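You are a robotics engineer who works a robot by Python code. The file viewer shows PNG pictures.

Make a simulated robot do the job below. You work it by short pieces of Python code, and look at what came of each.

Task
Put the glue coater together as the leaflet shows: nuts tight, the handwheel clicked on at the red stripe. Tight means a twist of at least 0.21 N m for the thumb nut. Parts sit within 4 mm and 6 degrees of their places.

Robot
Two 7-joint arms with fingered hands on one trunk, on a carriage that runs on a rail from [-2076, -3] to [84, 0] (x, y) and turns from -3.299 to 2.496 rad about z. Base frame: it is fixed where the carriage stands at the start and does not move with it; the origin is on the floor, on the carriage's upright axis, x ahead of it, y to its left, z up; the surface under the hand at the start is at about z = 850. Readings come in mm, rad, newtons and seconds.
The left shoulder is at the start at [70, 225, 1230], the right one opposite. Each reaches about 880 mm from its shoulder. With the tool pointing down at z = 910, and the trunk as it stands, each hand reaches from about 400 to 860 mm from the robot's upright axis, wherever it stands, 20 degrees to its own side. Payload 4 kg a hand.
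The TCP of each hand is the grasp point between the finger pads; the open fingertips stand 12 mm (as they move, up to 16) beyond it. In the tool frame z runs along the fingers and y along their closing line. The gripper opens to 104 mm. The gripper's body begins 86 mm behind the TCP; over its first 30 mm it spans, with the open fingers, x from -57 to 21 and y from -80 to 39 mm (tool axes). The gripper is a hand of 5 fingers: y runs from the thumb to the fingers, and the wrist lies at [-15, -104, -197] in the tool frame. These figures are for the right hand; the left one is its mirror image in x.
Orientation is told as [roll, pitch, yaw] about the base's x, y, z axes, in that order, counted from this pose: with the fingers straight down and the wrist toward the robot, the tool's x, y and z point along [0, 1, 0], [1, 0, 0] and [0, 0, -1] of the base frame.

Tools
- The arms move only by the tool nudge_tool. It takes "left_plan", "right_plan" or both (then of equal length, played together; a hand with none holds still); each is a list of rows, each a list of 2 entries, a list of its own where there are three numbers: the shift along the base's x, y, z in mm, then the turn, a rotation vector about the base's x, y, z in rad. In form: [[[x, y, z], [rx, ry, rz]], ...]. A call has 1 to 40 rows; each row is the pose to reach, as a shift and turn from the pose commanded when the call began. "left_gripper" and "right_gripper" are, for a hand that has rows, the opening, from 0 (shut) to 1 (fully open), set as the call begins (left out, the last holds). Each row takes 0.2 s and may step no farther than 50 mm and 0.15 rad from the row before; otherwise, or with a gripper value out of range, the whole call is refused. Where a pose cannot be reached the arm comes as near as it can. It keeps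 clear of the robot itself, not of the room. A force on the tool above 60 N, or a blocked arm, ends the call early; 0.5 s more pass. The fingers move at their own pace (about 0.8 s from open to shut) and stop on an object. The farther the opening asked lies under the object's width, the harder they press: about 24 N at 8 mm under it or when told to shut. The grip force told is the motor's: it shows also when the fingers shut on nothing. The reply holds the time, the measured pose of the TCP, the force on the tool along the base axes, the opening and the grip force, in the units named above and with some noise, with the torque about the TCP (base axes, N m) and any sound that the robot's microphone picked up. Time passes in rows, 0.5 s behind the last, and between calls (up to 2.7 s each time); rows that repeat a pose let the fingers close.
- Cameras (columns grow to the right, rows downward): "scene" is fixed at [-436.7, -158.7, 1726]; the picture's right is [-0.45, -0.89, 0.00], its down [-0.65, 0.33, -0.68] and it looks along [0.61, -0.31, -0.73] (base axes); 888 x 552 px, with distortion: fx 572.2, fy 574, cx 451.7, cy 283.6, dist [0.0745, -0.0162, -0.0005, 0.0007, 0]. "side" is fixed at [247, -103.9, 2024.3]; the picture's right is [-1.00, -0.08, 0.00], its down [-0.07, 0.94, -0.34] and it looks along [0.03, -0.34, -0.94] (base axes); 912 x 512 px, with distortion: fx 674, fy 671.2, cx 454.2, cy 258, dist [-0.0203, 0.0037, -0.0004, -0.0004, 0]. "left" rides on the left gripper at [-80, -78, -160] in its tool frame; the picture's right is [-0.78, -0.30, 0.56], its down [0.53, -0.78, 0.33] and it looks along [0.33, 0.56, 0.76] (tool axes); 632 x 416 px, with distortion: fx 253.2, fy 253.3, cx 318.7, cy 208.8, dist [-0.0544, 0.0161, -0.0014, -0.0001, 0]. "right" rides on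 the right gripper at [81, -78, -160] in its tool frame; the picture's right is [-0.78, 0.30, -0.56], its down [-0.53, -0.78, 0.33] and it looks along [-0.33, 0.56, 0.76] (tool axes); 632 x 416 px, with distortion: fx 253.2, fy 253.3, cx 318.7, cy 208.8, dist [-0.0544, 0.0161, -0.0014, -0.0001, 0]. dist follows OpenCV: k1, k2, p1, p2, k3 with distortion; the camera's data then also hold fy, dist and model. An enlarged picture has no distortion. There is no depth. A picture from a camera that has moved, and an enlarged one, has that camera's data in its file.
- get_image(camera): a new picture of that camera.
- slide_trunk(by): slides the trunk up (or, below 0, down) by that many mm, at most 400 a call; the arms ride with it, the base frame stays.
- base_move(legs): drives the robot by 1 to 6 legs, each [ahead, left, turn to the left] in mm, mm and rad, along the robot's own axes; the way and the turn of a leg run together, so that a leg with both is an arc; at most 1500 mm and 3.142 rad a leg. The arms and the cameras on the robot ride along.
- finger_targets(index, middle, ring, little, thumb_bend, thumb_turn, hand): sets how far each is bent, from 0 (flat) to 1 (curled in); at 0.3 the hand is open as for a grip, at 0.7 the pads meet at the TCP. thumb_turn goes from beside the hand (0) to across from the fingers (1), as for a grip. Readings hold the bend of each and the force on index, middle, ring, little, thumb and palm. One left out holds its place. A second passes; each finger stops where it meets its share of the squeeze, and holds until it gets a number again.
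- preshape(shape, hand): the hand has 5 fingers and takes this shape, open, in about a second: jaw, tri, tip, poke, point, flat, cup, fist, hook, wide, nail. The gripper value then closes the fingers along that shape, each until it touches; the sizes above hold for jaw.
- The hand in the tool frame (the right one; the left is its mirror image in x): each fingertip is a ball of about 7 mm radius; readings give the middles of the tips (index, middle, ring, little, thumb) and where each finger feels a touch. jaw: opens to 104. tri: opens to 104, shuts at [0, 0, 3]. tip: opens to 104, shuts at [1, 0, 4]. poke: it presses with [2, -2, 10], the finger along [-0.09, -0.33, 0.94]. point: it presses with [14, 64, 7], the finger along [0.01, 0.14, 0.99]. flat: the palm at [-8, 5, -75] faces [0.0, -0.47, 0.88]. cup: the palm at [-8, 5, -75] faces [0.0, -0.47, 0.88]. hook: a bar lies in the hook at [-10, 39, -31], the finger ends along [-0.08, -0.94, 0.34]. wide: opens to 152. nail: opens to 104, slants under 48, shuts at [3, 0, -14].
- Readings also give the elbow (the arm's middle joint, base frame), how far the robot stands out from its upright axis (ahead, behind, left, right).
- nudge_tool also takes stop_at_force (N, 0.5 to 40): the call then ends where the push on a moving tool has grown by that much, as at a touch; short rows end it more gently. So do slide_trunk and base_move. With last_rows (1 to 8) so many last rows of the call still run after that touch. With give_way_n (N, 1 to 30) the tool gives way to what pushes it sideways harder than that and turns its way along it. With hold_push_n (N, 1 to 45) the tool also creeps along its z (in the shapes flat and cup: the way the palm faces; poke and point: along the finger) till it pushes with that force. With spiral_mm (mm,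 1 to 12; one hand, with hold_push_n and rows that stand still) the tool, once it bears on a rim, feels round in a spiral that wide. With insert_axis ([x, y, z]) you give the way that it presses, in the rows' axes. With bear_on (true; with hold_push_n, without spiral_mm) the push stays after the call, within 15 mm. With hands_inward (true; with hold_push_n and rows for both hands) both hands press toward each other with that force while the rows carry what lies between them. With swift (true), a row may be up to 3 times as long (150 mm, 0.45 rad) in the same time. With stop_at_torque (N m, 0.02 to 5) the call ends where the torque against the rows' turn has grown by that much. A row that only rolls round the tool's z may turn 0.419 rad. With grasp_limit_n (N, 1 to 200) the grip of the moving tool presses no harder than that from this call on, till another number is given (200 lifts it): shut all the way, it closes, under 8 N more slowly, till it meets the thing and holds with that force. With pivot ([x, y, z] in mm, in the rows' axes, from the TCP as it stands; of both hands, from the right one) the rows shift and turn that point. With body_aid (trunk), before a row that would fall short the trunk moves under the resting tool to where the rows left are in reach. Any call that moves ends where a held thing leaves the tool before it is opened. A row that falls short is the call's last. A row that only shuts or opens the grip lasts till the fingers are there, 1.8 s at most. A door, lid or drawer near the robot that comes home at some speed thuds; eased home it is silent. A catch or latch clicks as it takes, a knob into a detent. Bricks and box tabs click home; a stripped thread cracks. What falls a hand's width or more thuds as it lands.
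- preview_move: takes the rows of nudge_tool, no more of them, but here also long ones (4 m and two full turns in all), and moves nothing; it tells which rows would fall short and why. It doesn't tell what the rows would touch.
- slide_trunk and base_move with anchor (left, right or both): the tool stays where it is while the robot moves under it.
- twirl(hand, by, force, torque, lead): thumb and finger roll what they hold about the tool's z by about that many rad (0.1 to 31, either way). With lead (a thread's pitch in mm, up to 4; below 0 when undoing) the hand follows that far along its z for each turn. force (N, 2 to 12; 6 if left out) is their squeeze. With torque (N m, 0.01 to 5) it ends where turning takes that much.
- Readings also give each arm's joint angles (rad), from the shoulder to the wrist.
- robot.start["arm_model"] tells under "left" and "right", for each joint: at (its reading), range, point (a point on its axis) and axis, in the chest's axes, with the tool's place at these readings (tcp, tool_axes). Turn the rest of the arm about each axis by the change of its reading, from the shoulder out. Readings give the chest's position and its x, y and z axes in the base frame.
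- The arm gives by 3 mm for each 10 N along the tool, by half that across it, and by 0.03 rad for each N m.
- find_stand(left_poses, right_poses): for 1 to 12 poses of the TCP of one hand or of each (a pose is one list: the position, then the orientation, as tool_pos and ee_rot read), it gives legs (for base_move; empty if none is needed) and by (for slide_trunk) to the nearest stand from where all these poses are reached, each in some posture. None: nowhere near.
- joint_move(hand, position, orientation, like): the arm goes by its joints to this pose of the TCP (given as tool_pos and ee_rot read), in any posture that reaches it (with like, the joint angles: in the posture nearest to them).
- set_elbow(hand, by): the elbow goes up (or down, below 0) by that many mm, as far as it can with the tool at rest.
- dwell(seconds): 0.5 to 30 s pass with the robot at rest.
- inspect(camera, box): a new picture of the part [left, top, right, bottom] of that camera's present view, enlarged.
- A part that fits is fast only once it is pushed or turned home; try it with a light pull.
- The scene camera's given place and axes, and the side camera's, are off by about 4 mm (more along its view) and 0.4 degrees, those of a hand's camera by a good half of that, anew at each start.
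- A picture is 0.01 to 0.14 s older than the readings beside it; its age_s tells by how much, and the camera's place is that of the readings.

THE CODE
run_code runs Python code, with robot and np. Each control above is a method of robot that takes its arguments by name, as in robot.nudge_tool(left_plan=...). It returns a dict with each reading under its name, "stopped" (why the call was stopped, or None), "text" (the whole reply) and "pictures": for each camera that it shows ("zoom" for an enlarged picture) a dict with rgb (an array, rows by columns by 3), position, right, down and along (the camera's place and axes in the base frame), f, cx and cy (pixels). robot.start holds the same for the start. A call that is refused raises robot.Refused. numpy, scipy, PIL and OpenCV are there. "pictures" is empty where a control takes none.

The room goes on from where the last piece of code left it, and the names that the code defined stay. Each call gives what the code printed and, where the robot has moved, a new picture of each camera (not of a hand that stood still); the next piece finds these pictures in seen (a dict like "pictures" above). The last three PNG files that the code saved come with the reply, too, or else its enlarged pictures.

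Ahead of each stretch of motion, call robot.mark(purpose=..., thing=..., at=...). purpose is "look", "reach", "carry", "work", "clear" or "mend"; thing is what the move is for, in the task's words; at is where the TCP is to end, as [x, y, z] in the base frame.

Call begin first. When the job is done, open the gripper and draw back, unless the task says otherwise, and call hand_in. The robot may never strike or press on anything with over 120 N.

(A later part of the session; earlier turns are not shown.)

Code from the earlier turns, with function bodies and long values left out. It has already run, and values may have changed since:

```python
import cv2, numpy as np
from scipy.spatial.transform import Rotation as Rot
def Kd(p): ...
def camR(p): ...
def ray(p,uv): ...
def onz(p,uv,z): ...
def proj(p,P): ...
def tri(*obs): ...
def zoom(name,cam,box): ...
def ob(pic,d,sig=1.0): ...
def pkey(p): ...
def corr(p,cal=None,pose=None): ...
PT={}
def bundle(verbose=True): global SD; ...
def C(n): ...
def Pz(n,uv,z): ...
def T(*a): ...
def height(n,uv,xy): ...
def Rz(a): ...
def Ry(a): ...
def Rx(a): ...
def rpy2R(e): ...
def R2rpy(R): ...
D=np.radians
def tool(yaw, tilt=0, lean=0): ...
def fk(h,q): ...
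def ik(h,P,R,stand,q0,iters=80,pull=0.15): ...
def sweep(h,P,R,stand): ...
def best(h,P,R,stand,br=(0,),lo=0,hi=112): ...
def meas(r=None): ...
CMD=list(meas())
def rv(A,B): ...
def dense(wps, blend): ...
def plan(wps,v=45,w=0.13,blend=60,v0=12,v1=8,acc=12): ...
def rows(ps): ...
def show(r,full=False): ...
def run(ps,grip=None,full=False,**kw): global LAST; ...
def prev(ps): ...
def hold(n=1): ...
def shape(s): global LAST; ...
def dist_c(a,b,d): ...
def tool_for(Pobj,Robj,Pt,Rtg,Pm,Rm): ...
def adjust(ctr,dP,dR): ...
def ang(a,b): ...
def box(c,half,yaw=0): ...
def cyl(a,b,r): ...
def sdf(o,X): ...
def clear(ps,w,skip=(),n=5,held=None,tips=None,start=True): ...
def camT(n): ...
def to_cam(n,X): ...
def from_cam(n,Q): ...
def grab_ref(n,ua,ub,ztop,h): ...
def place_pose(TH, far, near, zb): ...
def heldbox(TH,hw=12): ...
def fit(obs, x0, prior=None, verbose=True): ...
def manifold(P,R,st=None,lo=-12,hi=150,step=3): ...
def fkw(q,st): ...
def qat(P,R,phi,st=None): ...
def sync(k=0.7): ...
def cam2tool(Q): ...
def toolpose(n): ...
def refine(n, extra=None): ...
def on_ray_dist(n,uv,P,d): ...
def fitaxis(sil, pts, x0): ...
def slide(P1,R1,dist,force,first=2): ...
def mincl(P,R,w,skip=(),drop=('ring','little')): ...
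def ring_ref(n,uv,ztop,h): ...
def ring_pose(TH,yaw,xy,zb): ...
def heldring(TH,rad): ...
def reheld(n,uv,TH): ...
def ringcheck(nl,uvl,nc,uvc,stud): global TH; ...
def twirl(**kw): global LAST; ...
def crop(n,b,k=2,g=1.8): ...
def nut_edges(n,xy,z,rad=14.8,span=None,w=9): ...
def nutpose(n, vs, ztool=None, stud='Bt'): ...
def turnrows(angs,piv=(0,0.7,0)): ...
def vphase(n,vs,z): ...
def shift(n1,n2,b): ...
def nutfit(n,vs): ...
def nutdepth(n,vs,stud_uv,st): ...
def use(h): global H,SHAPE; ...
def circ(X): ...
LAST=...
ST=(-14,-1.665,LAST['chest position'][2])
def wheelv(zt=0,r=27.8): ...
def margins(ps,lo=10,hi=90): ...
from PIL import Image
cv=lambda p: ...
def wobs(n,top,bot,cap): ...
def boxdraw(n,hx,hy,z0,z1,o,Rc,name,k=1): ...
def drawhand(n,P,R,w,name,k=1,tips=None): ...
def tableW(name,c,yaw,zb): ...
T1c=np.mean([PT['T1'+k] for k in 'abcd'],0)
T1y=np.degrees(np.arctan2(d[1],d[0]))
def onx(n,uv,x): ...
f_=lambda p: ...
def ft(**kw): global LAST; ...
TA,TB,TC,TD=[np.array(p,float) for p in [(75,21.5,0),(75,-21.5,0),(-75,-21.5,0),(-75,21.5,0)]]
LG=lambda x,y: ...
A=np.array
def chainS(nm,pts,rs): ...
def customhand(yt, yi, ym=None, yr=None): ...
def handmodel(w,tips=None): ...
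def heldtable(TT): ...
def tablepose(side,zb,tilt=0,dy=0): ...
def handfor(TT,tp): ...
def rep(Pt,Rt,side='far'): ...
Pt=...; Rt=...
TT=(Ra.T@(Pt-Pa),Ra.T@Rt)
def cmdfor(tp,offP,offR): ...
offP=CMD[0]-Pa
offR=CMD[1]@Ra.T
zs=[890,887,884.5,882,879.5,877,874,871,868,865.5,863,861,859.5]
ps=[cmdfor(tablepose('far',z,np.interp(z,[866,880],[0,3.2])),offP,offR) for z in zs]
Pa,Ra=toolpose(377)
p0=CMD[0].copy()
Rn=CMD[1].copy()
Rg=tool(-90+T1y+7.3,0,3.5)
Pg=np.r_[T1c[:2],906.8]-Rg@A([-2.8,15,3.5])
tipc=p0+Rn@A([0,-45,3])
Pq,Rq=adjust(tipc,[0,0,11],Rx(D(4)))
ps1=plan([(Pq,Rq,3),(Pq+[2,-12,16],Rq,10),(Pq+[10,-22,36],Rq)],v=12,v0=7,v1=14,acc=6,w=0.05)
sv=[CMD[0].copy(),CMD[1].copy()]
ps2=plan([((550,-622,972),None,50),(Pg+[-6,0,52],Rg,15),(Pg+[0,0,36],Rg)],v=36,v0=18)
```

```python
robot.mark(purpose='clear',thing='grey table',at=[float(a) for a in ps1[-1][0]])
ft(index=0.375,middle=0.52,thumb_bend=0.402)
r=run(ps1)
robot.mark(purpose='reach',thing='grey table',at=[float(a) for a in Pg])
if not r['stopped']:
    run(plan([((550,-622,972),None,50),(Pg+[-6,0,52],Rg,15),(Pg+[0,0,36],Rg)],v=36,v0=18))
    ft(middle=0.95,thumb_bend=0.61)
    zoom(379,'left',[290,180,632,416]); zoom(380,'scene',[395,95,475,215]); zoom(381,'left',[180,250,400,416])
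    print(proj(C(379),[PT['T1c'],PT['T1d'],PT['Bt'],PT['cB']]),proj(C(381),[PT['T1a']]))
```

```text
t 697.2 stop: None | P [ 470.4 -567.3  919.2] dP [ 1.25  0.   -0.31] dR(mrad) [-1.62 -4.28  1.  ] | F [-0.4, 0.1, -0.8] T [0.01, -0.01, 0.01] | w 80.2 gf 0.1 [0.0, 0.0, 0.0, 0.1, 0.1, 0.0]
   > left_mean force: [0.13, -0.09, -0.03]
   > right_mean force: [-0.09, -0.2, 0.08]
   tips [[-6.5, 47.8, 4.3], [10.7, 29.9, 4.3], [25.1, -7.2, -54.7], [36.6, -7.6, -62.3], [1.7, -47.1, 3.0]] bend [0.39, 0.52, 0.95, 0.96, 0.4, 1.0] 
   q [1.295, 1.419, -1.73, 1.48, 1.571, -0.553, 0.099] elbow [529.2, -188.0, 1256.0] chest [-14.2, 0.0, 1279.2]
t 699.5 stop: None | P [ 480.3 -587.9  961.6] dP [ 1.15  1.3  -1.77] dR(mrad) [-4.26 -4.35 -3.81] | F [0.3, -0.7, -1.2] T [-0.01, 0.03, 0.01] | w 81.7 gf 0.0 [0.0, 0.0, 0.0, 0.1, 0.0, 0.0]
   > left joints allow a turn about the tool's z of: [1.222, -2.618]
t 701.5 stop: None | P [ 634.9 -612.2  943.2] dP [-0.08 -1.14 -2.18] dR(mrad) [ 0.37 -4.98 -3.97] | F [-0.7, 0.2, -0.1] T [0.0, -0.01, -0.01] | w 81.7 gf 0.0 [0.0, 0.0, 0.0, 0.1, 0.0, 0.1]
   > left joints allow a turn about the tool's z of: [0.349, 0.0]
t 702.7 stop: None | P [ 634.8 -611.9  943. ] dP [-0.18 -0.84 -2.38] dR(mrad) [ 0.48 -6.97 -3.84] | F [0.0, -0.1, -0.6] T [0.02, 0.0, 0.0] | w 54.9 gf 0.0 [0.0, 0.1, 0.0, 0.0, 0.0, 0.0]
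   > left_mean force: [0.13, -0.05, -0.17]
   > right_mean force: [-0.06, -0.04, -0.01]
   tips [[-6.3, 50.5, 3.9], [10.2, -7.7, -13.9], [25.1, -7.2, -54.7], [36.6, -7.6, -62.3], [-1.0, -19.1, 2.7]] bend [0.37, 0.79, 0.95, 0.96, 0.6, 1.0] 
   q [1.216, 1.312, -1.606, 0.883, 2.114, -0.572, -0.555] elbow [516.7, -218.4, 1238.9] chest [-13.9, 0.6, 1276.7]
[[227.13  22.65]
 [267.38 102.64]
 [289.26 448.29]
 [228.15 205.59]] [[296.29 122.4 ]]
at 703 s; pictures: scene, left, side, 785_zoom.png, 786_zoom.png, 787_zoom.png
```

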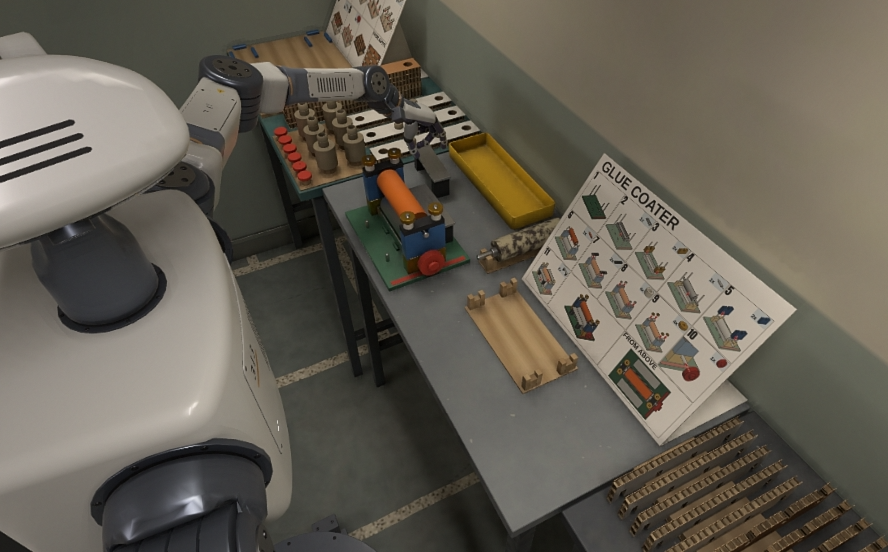

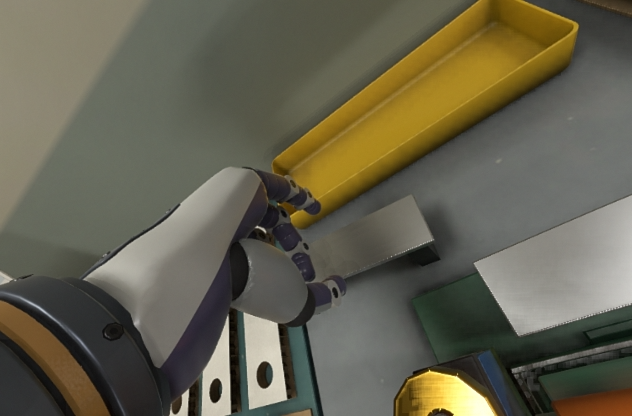

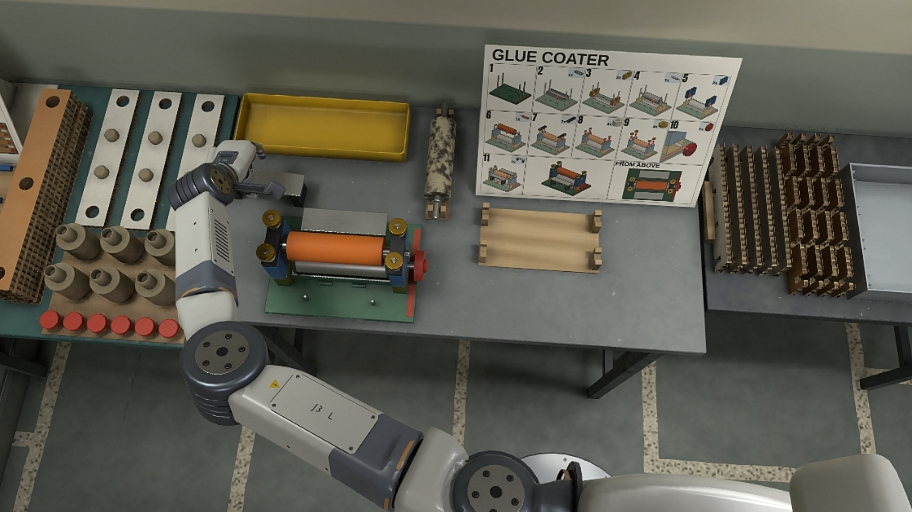

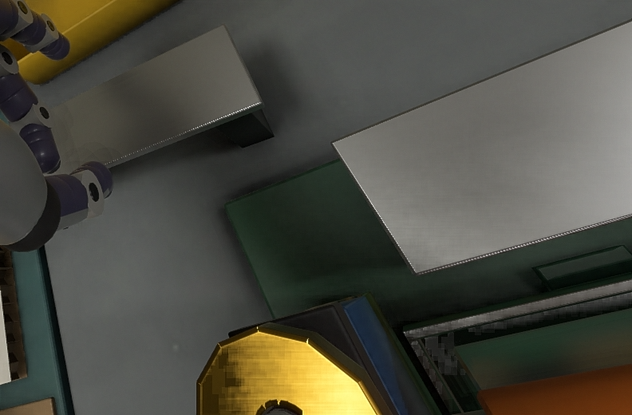

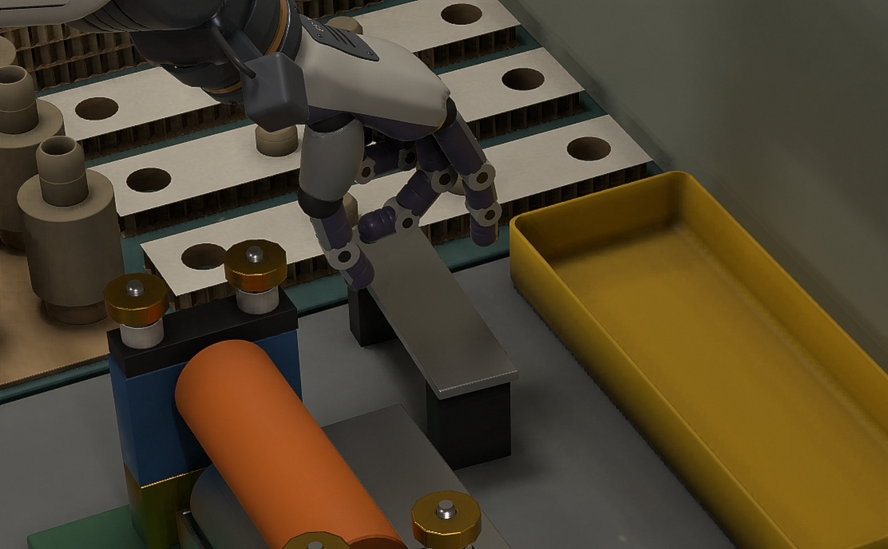

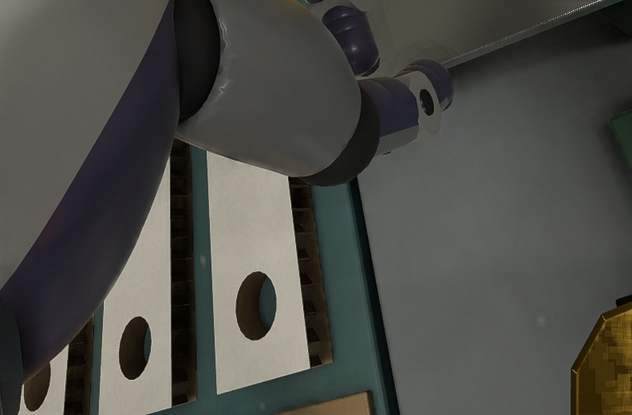

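```python
ob(379,{'T1c':(223.3,25),'T1d':(261,103)}); ob(379,{'cB':(224,203)},2.5); refine(379); Pa,Ra=toolpose(379); print(Pa,'cmd',CMD[0],rv(Ra,CMD[1])*1e3)
print('T2 corners',Pz(379,(332,142),921.3),Pz(379,(416,273),921.3))
err=Pa-CMD[0]; dRe=rv(Ra,CMD[1])
Pg=np.r_[T1c[:2],906.8]-Rg@A([-3.0,15.7,3.4])
Rc_=Rot.from_rotvec(-0.7*dRe).as_matrix()@Rg; P1=Pg-0.9*err; print(Pg,P1)
run(plan([(P1+[0,0,18],Rc_,8),(P1,Rc_)],v=12,v0=6,v1=4,acc=4),full=True)
zoom(382,'left',[290,180,632,416]); zoom(383,'scene',[395,110,475,215])
print(proj(C(382),[PT['T1c'],PT['T1d'],PT['cB']]))
```

```text
pose corr [ 1.3  -0.32 -0.82  0.13  1.05 -0.19] res [1.1 1.4 1.1]
[ 633.62 -610.33  942.45] cmd [ 634.98 -611.06  945.38] [ 3.12 -3.45 -4.35]
T2 corners [ 544.28 -571.78  921.3 ] [ 544.26 -529.37  921.3 ]
[ 635.14 -610.35  909.24] [ 636.37 -611.01  911.87]
t 704.2 stop: None | P [ 637.5 -610.6  911. ] dP [ 1.13  0.41 -0.87] dR(mrad) [-0.73 -2.59 -6.31] | F [0.2, -0.3, 0.7] T [-0.06, 0.04, -0.03] | w 55.2 gf 0.1 [0.0, 0.1, 0.0, 0.1, 0.0, 0.1]
   > left joints allow a turn about the tool's z of: [0.349, 0.0]
   tips [[-6.3, 50.5, 3.9], [9.6, -16.4, -42.8], [25.1, -7.2, -54.7], [36.6, -7.6, -62.3], [-1.0, -19.1, 2.7]] bend [0.37, 0.92, 0.95, 0.96, 0.52, 1.0] 
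   q [1.101, 1.26, -1.546, 0.796, 2.239, -0.539, -0.682] elbow [508.0, -229.7, 1221.8] chest [-13.9, 0.6, 1276.7]
[[206.61 -13.97]
 [249.18  71.67]
 [208.39 193.53]]
at 704 s; pictures: scene, left, side, 790_zoom.png, 791_zoom.png
```

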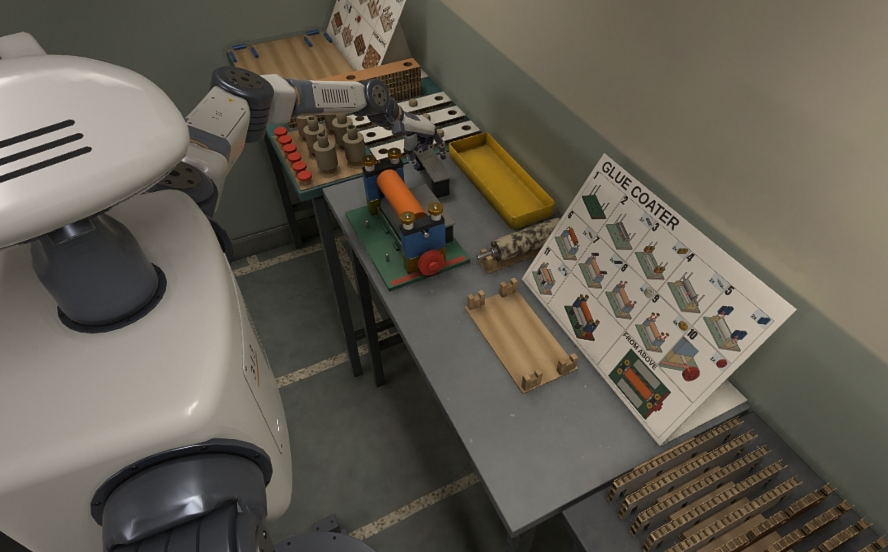

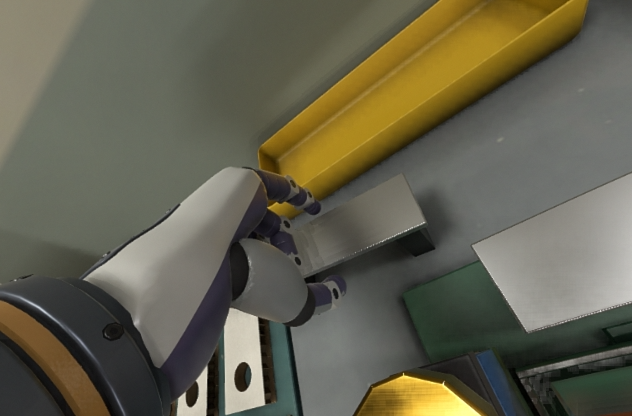

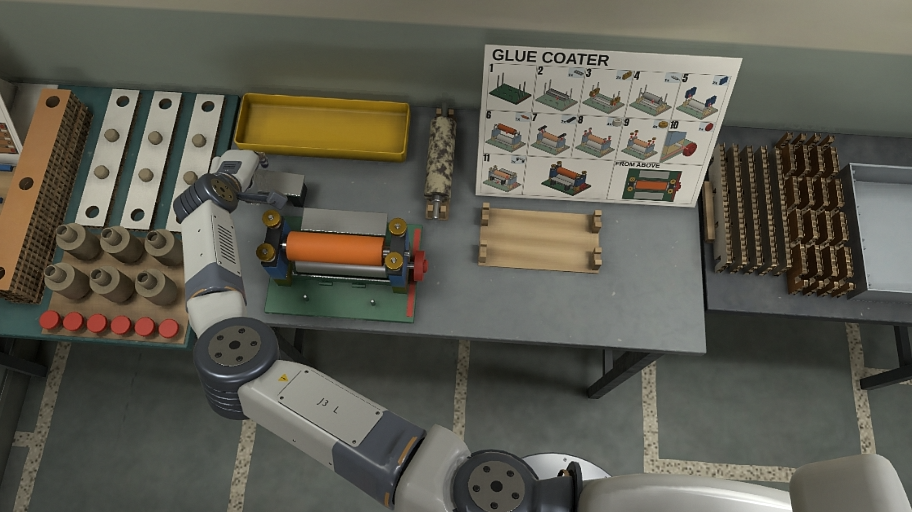

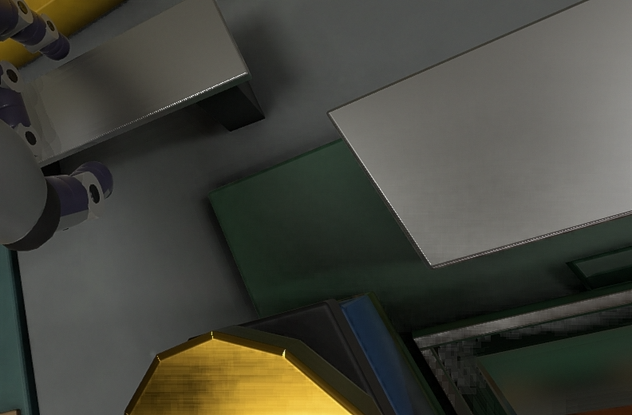

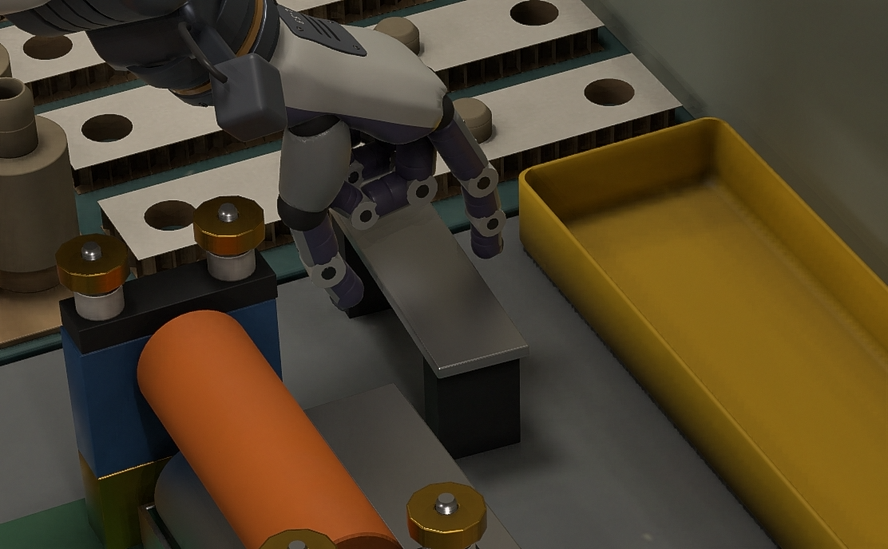

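```python
PT['F_b']=A([544.3,-571.8,921.3]); PT['F_a']=A([544.3,-529.4,921.3])
zoom(384,'left',[340,150,500,300]); print(proj(C(384),[PT['T1c'],PT['T1d']]))
ob(382,{'T1d':(248.5,72),'F_b':(328,111),'F_a':(431,266)}); ob(382,{'cB':(207,192)},2.5); refine(382); Pa,Ra=toolpose(382); print(Pa,'want',Pg,rv(Ra,Rg)*1e3)
R1_=Rz(D(T1y)); tips=A(LAST['left_fingertips']); print(((tips[[0,4]]@Ra.T+Pa-T1c)@R1_).round(1))
print(proj(C(383),tips[[0,4]]@Ra.T+Pa).round(0).tolist(),proj(C(383),[PT['T1c'],PT['T1d']]).round(0).tolist())
```

```text
[[260.3   60.17]
 [328.15 196.67]]
pose corr [ 0.17 -0.21  0.3  -0.01  0.08 -0.09] res [0.5 0.2 0.4 1. ]
[ 636.9  -609.52  909.93] want [ 635.14 -610.35  909.24] [-4.55 -0.39 -3.12]
[[  2.7 -34.    0.2]
 [ -0.7  35.7  -3.1]]
[[489.0, 246.0], [350.0, 291.0]] [[529.0, 347.0], [438.0, 371.0]]
at 704 s; pictures: 793_zoom.png
```

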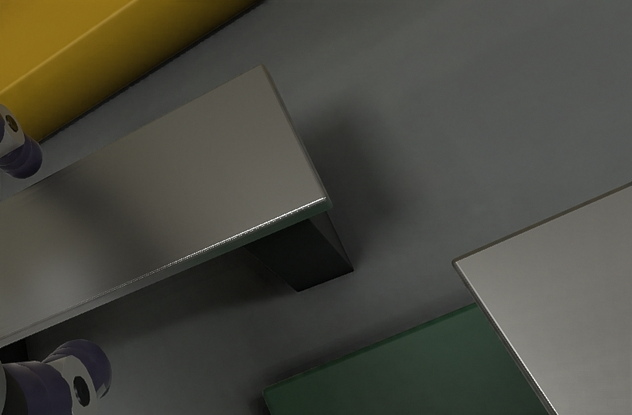

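```python
P1,R1=adjust(np.r_[T1c[:2],906.8],[-1.1,-0.8,-1.3],Rx(D(0.7)))
run([(P1,R1)]*2)
ft(index=0.54,thumb_bend=0.77)
zoom(385,'left',[290,150,632,390]); zoom(386,'scene',[395,110,475,215]); zoom(387,'left',[340,150,500,300]); zoom(388,'side',[235,155,315,215])
```

```text
t 704.8 stop: None | P [ 635.  -609.9  910.3] dP [-0.27  1.98 -0.46] dR(mrad) [ 1.03 -1.74 -6.34] | F [-1.0, 0.1, 0.2] T [-0.04, -0.02, -0.04] | w 55.2 gf 0.0 [0.0, 0.0, 0.0, 0.0, 0.0, 0.1]
   > left joints allow a turn about the tool's z of: [0.349, 0.0]
t 706.4 stop: None | P [ 636.2 -611.2  908. ] dP [ 0.93  0.68 -2.76] dR(mrad) [ 4.08 -2.56 -6.3 ] | F [-0.1, -0.7, 0.4] T [0.0, 0.03, 0.02] | w 37.7 gf 14.9 [14.7, 0.0, 0.0, 0.1, 14.5, 0.1]
   > left_mean force: [0.17, 0.18, 0.22]
   > right_mean force: [-0.09, 0.06, 0.0]
   tips [[-9.5, 50.2, 3.6], [9.8, -10.9, -49.6], [25.1, -7.2, -54.7], [36.6, -7.6, -62.3], [3.3, -2.2, 2.3]] bend [0.37, 0.95, 0.95, 0.96, 0.76, 1.0] 
   q [1.114, 1.251, -1.56, 0.789, 2.217, -0.553, -0.658] elbow [508.1, -233.5, 1221.6] chest [-13.7, 0.3, 1276.7]
at 706 s; pictures: scene, left, side, 797_zoom.png, 798_zoom.png, 799_zoom.png
```

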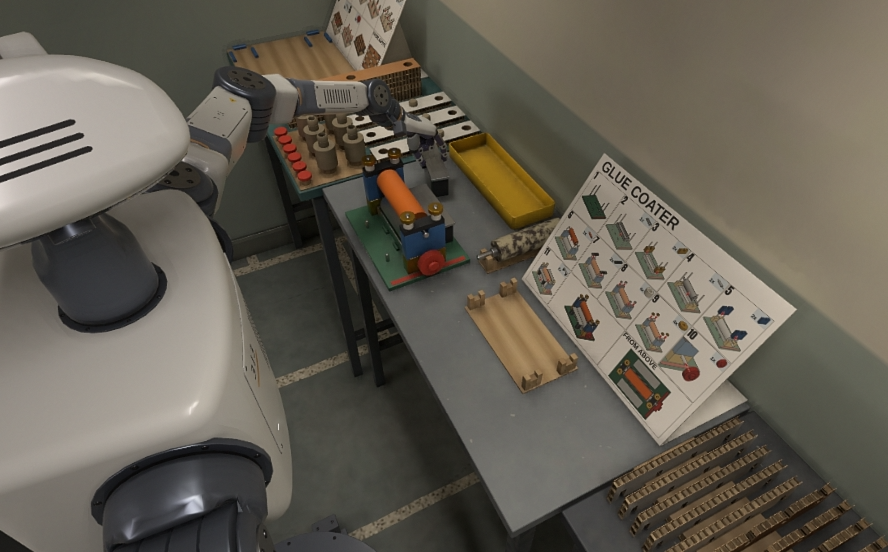

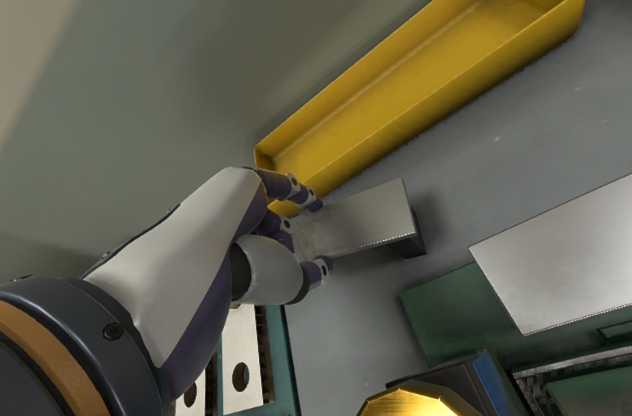

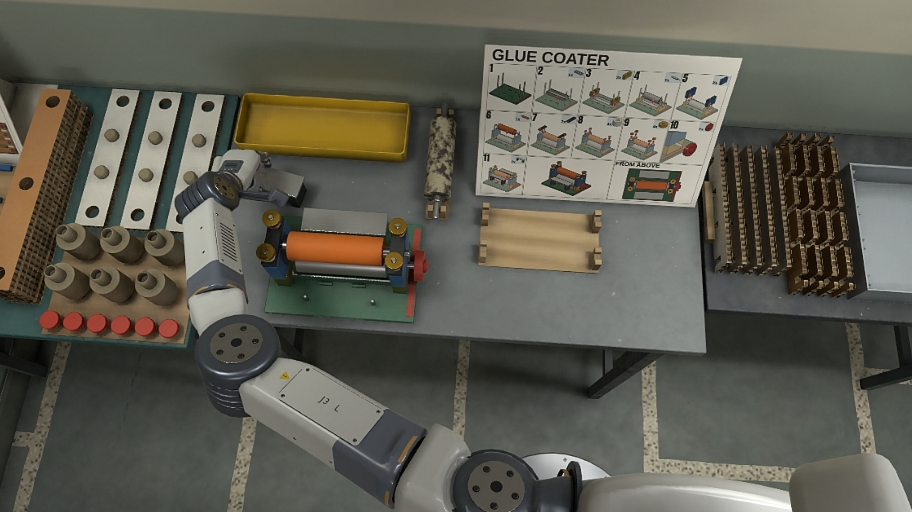

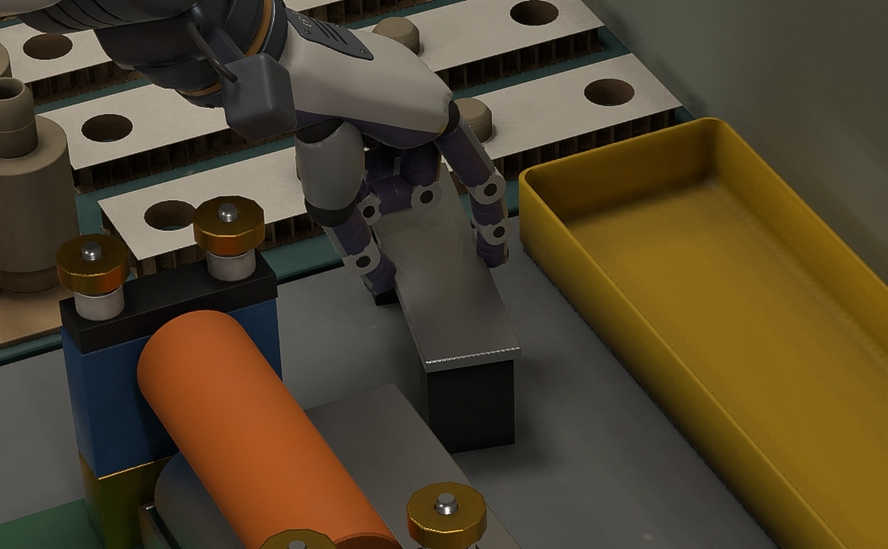

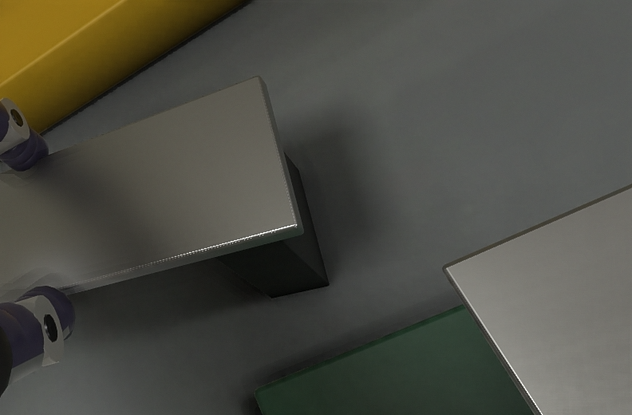

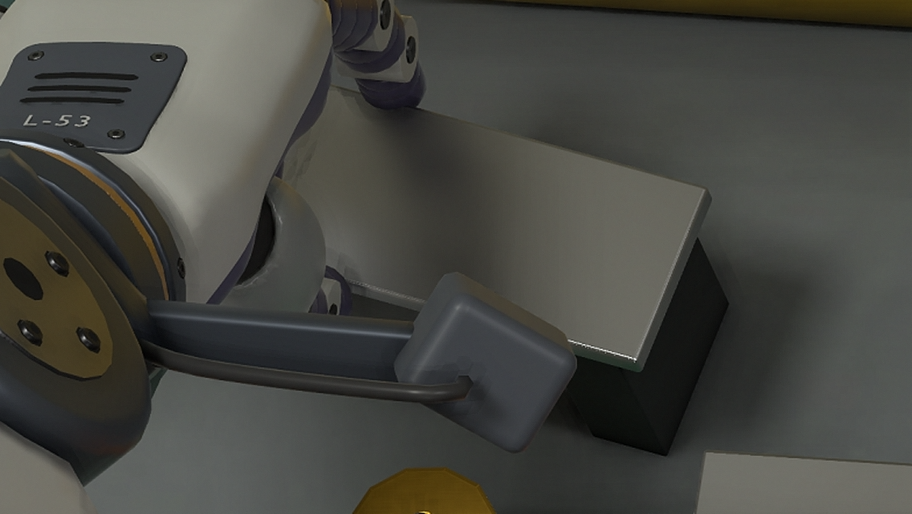

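```python
ob(387,{'F_b':(444,268)},2); ob(387,{'cB':(255,391)},4); print(proj(C(385),[PT['F_a'],PT['F_b'],PT['cB']]))
Image.fromarray(crop(385,(0,0,632,415),2,g=2.0)).save('a.png'); Image.fromarray(crop(387,(200,50,400,320),3,g=2.2)).save('b.png'); Image.fromarray(crop(386,(330,200,560,470),3,g=2.0)).save('c.png')
```

```text
[[428.95 316.75]
 [329.68 164.79]
 [212.72 242.75]]
at 706 s; pictures: a.png, b.png, c.png
```

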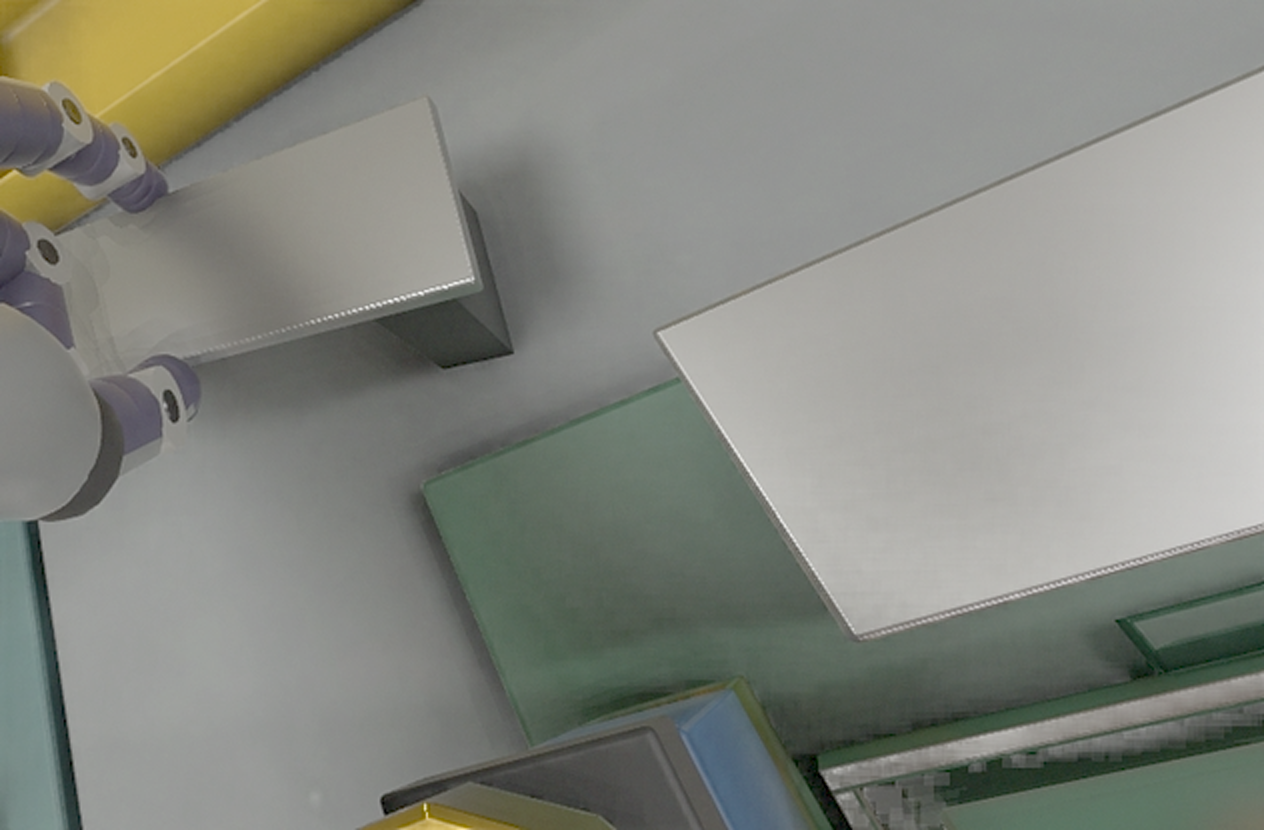

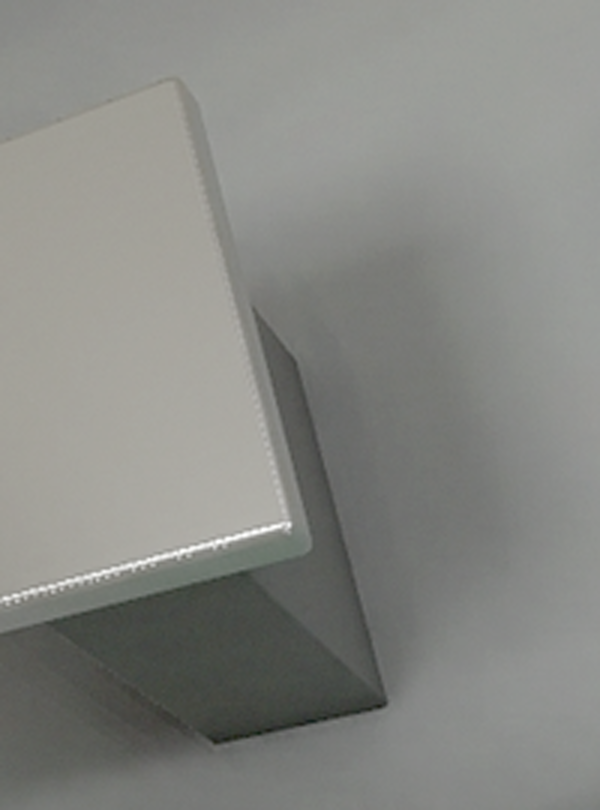

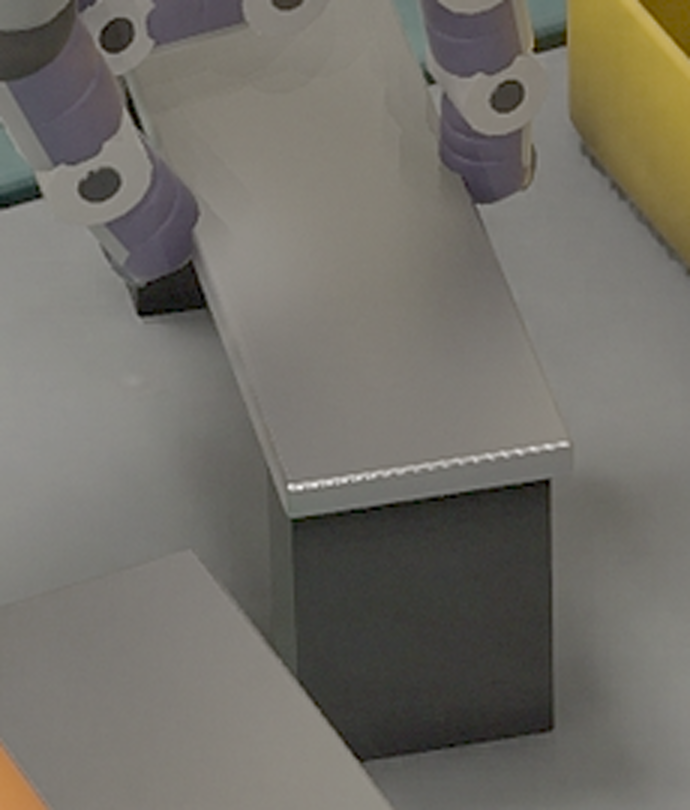

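```python
ob(385,{'F_a':(428.5,318.5),'F_b':(328,165.5)}); ob(385,{'cB':(211,243)},2.5); refine(385); Pa,Ra=toolpose(385); print(Pa,CMD[0])
c3=lambda p,o:A((p[0]/3+o[0]-0.33,p[1]/3+o[1]-0.33))
L1,L2,L3=LG(-68.4,19.4),LG(-50.3,19.4),LG(-68.4,-19.6)
oh=[(387,TC,c3((177,76),(200,50))),(387,TD,c3((295,528),(200,50))),(387,L1,c3((387,706),(200,50))),(387,L2,c3((216,744),(200,50))),(387,L3,c3((296,362),(200,50)))]
of=[(386,TD,c3((285,488),(330,200))),(386,TC,c3((571,442),(330,200))),(386,L3,c3((554,729),(330,200))),(386,LG(50.3,19.4),c3((139,317),(330,200))),(388,TC,A((708,188))),(388,TD,A((638,361))),(388,L1,A((667,455))),(388,L2,A((593,435))),(388,L3,A((729,303)))]
for o_ in (oh,of,oh+of):
    Pt,Rt=fit(o_,(T1c,Rz(D(-14)))); print('   tips in table',((A(LAST['left_fingertips'])[[0,4]]@Ra.T+Pa-Pt)@Rt).round(1).tolist())
```

```text
pose corr [ 0.43 -0.25  0.17  0.1   0.23 -0.04] res [0.7 0.7 0.7 0.4 0.4]
[ 634.88 -610.09  909.28] [ 635.27 -611.88  910.76]
fit [ 634.29 -633.64  909.41] rpy [ -0.03  -0.3  -12.1 ] res [0.1 0.1 1.1 1.1 0.4]
   tips in table [[-0.3, -27.9, -1.4], [-1.7, 26.0, -2.5]]
fit [ 634.2  -633.26  911.32] rpy [ -0.33  -0.56 -12.22] res [0.4 0.4 0.9 0.1 0.3 0.3 0.6 0.8 0.2]
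   tips in table [[-0.1, -28.2, -3.4], [-1.6, 25.7, -4.3]]
fit [ 634.05 -633.11  911.29] rpy [ -0.2   -0.45 -12.25] res [1.2 0.2 0.6 2.  0.6 0.1 0.7 1.5 0.7 0.3 0.5 0.9 0.2 0.6]
   tips in table [[0.1, -28.3, -3.3], [-1.5, 25.6, -4.3]]
at 706 s; pictures: none, as the robot has not moved
```

```python
Pt,Rt=fit(oh,(Pt,Rt),verbose=False); TT=(Ra.T@(Pt-Pa),Ra.T@Rt)
CUST=(-2.2,50.2)
offP=CMD[0]-Pa; offR=CMD[1]@Ra.T
clear([handfor(TT,tablepose('near',891)),handfor(TT,tablepose('near',862.3))],0,held=heldtable(TT),skip=('T1','T1+','T1-','pinA','pinC','base'),start=False,n=4)
Phv,Rhv=handfor(TT,tablepose('near',892)); d_=Phv-tablepose('near',892)[0]; print(Phv,d_,R2rpy(Rhv))
p0=CMD[0].copy()
wp=[(p0+[0,0,40],CMD[1],30),(A([500,-612,1030])+d_,Rhv,60),(A([469,-560,1070])+d_,Rhv,40),(A([469,-418,1070])+d_,Rhv,45),(Phv+[0,6,40],Rhv,25),(Phv,Rhv)]
ps=plan(wp,v=32,w=0.08,v0=6,v1=5,acc=6); prev(ps+[handfor(TT,tablepose('near',860))])
clear(ps[1:],0,held=heldtable(TT),skip=('T1','T1+','T1-'),start=False,n=9); print(A([p for p,_ in ps]).round(0)); print(margins(ps,lo=10,hi=125))
```

```text
clearance: orange 5.9 index2 r1 | bench 11.8 HELD r1 | steel 13.1 index2 r1 | tray 17.1 HELD r1
[ 464.78 -395.63  950.91] [-4.32 23.16 -0.09] [-0.01 -0.05 -1.31]
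22 rows: every row is in reach
clearance: orange 5.9 index2 r19 | pinA 16.1 HELD r19 | pinC 16.2 HELD r19 | b2 18.0 HELD r19 | b1 18.2 HELD r19 | tray 19.5 HELD r19 | p2 19.6 HELD r17 | p1 19.7 HELD r17 | bench 20.3 HELD r1
[[ 635. -612.  918.]
 [ 635. -612.  930.]
 [ 629. -611.  947.]
 [ 613. -608.  963.]
 [ 588. -604.  978.]
 [ 562. -600.  992.]
 [ 535. -595. 1007.]
 [ 510. -589. 1023.]
 [ 489. -575. 1040.]
 [ 475. -553. 1056.]
 [ 467. -526. 1067.]
 [ 465. -496. 1070.]
 [ 465. -465. 1070.]
 [ 465. -435. 1070.]
 [ 465. -406. 1062.]
 [ 465. -393. 1035.]
 [ 465. -391. 1007.]
 [ 465. -391.  985.]
 [ 465. -393.  968.]
 [ 465. -395.  957.]
 [ 465. -396.  951.]]
[(0.77, 4, 12), (0.88, 4, 36), (1.18, 4, 80), (1.03, 4, 76), (0.8, 4, 68), (0.58, 4, 56), (0.4, 4, 44), (0.26, 4, 32), (0.26, 4, 20), (0.31, 4, 12), (0.33, 4, 12)]
at 706 s; pictures: scene, side
```

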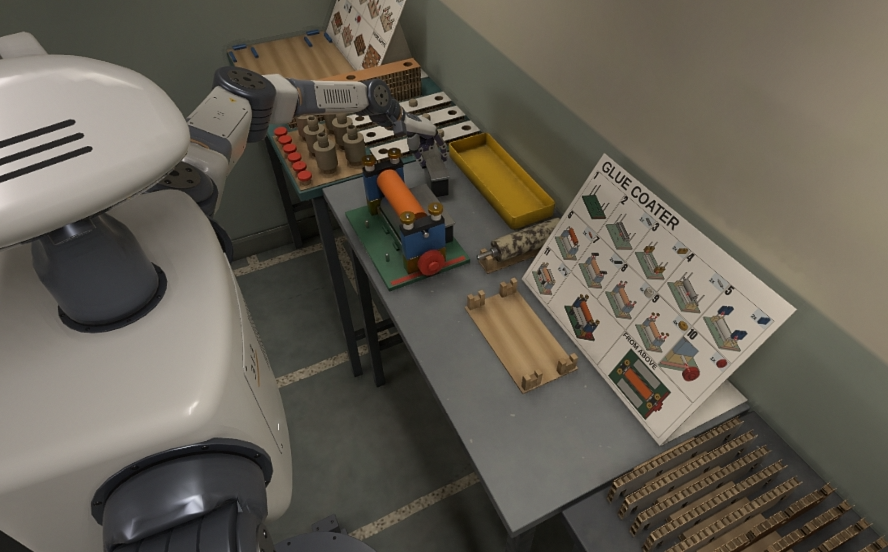

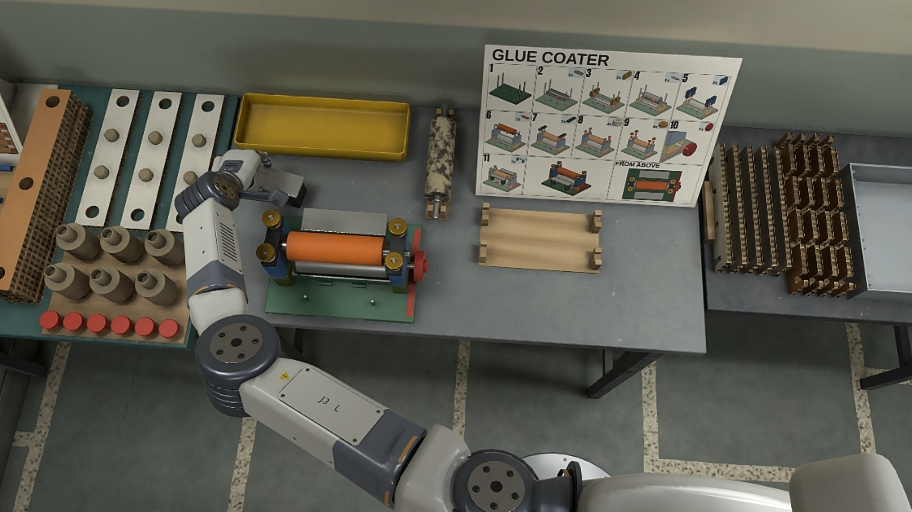

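```python
robot.mark(purpose='carry',thing='grey table',at=[float(a) for a in handfor(TT,tablepose('near',862.3))[0]])
z0=LAST['chest position'][2]
LAST=robot.slide_trunk(by=120); CMD[0]=CMD[0]+[0,0,LAST['chest position'][2]-z0]; show(LAST,True)
ST=(-14,-1.665,LAST['chest position'][2])
zoom(389,'left',[340,150,500,300])
wp=[(A([500,-612,1062])+d_,Rhv,60),(A([469,-560,1070])+d_,Rhv,40),(A([469,-418,1070])+d_,Rhv,45),(Phv+[0,6,40],Rhv,25),(Phv,Rhv)]
ps=plan(wp,v=32,w=0.08,v0=6,v1=5,acc=6); prev(ps+[handfor(TT,tablepose('near',860))])
clear(ps,0,held=heldtable(TT),skip=('T1','T1+','T1-'),n=9); print(margins(ps,lo=10,hi=125))
```

```text
t 708.5 stop: None | P [ 636.7 -611.9 1029.1] dP [ 1.43 -0.02 -2.96] dR(mrad) [ 4.08 -2.56 -6.3 ] | F [0.0, -0.3, -2.0] T [0.08, -0.01, 0.0] | w 37.7 gf 14.8 [14.6, 0.0, 0.1, 0.0, 14.6, 0.1]
   tips [[-9.5, 50.2, 3.6], [9.8, -10.9, -49.6], [25.1, -7.2, -54.7], [36.6, -7.6, -62.3], [3.3, -2.2, 2.3]] bend [0.37, 0.95, 0.95, 0.96, 0.76, 1.0] 
   q [1.115, 1.25, -1.564, 0.787, 2.22, -0.553, -0.66] elbow [507.6, -229.9, 1339.8] chest [-14.6, -1.3, 1398.0]
20 rows: every row is in reach
clearance: orange 5.9 index2 r19 | pinA 16.1 HELD r19 | pinC 16.2 HELD r19 | b2 18.0 HELD r19 | b1 18.2 HELD r19 | tray 19.5 HELD r19 | p2 19.6 HELD r17 | p1 19.7 HELD r17 | n2 20.5 HELD r13
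[(0.82, 4, 12), (1.03, 4, 52), (1.17, 4, 76), (0.91, 4, 59), (0.66, 4, 40), (0.49, 4, 20), (0.36, 4, 12), (0.43, 4, 12), (0.52, 4, 20), (0.56, 4, 24)]
at 709 s; pictures: scene, right, left, side, 804_zoom.png
```

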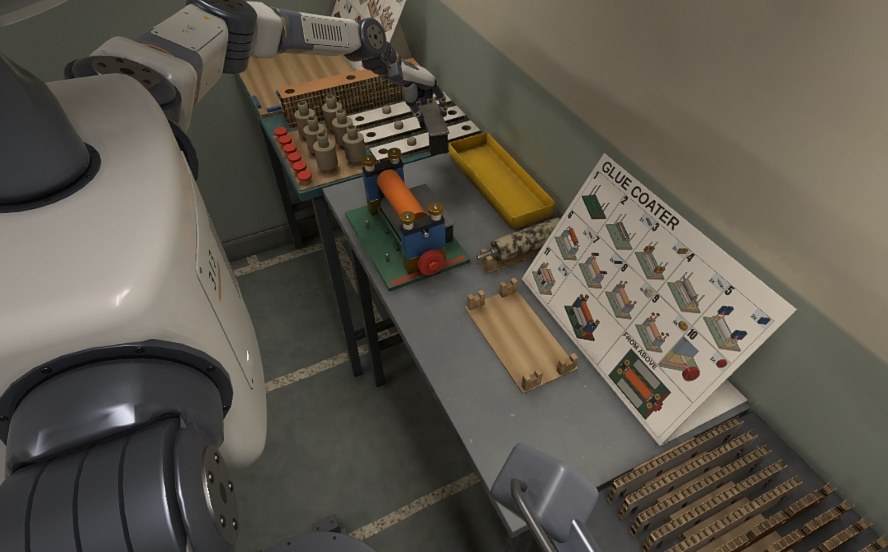

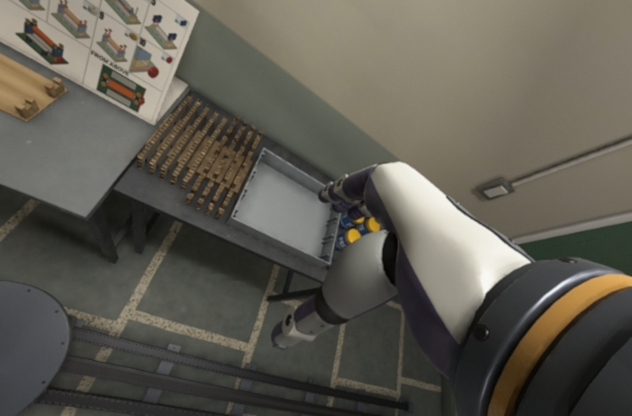

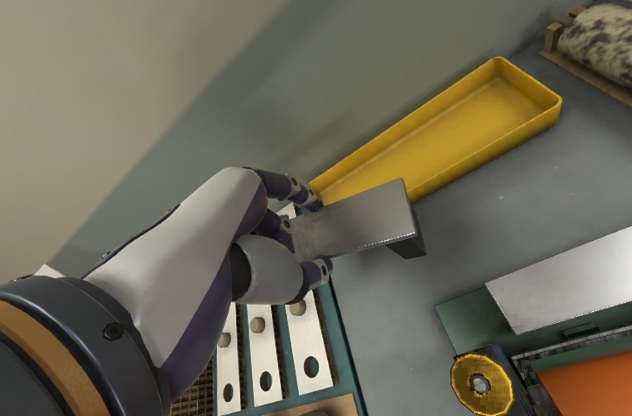

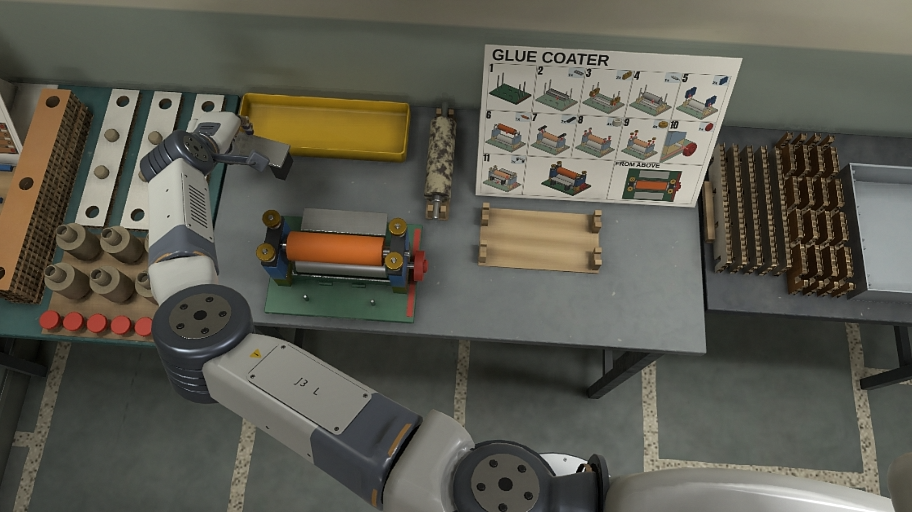

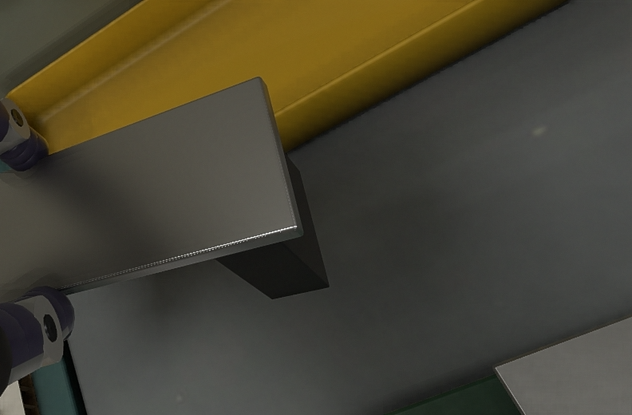

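```python
wp=[(A([500,-612,1064])+d_,Rhv,60),(A([469,-560,1073])+d_,Rhv,40),(A([469,-414,1073])+d_,Rhv,45),(Phv+[0,9,40],Rhv,25),(Phv+[0,2,2],Rhv)]
ps=plan(wp,v=30,w=0.08,v0=6,v1=4,acc=5)
run(ps,full=True)
zoom(390,'left',[340,150,500,300]); zoom(391,'scene',[345,165,435,275]); zoom(392,'side',[285,250,420,325])
```

```text
t 712.8 stop: None | P [ 464.5 -394.   952.2] dP [-0.28 -0.37 -0.71] dR(mrad) [-1.16  1.12 -5.65] | F [0.0, -0.4, -2.7] T [0.04, 0.04, -0.02] | w 37.7 gf 14.7 [14.4, 0.1, 0.0, 0.0, 14.4, 0.0]
   > left joints allow a turn about the tool's z of: [5.585, -1.92]
   tips [[-9.5, 50.2, 3.6], [9.8, -10.9, -49.6], [25.1, -7.2, -54.7], [36.6, -7.6, -62.3], [3.3, -2.2, 2.3]] bend [0.37, 0.95, 0.95, 0.96, 0.76, 1.0] 
   q [1.368, 1.676, -2.311, 1.946, -0.094, -0.515, 1.869] elbow [546.7, -97.1, 1390.9] chest [-14.6, 0.1, 1400.5]
at 713 s; pictures: scene, left, side, 808_zoom.png, 809_zoom.png, 810_zoom.png
```

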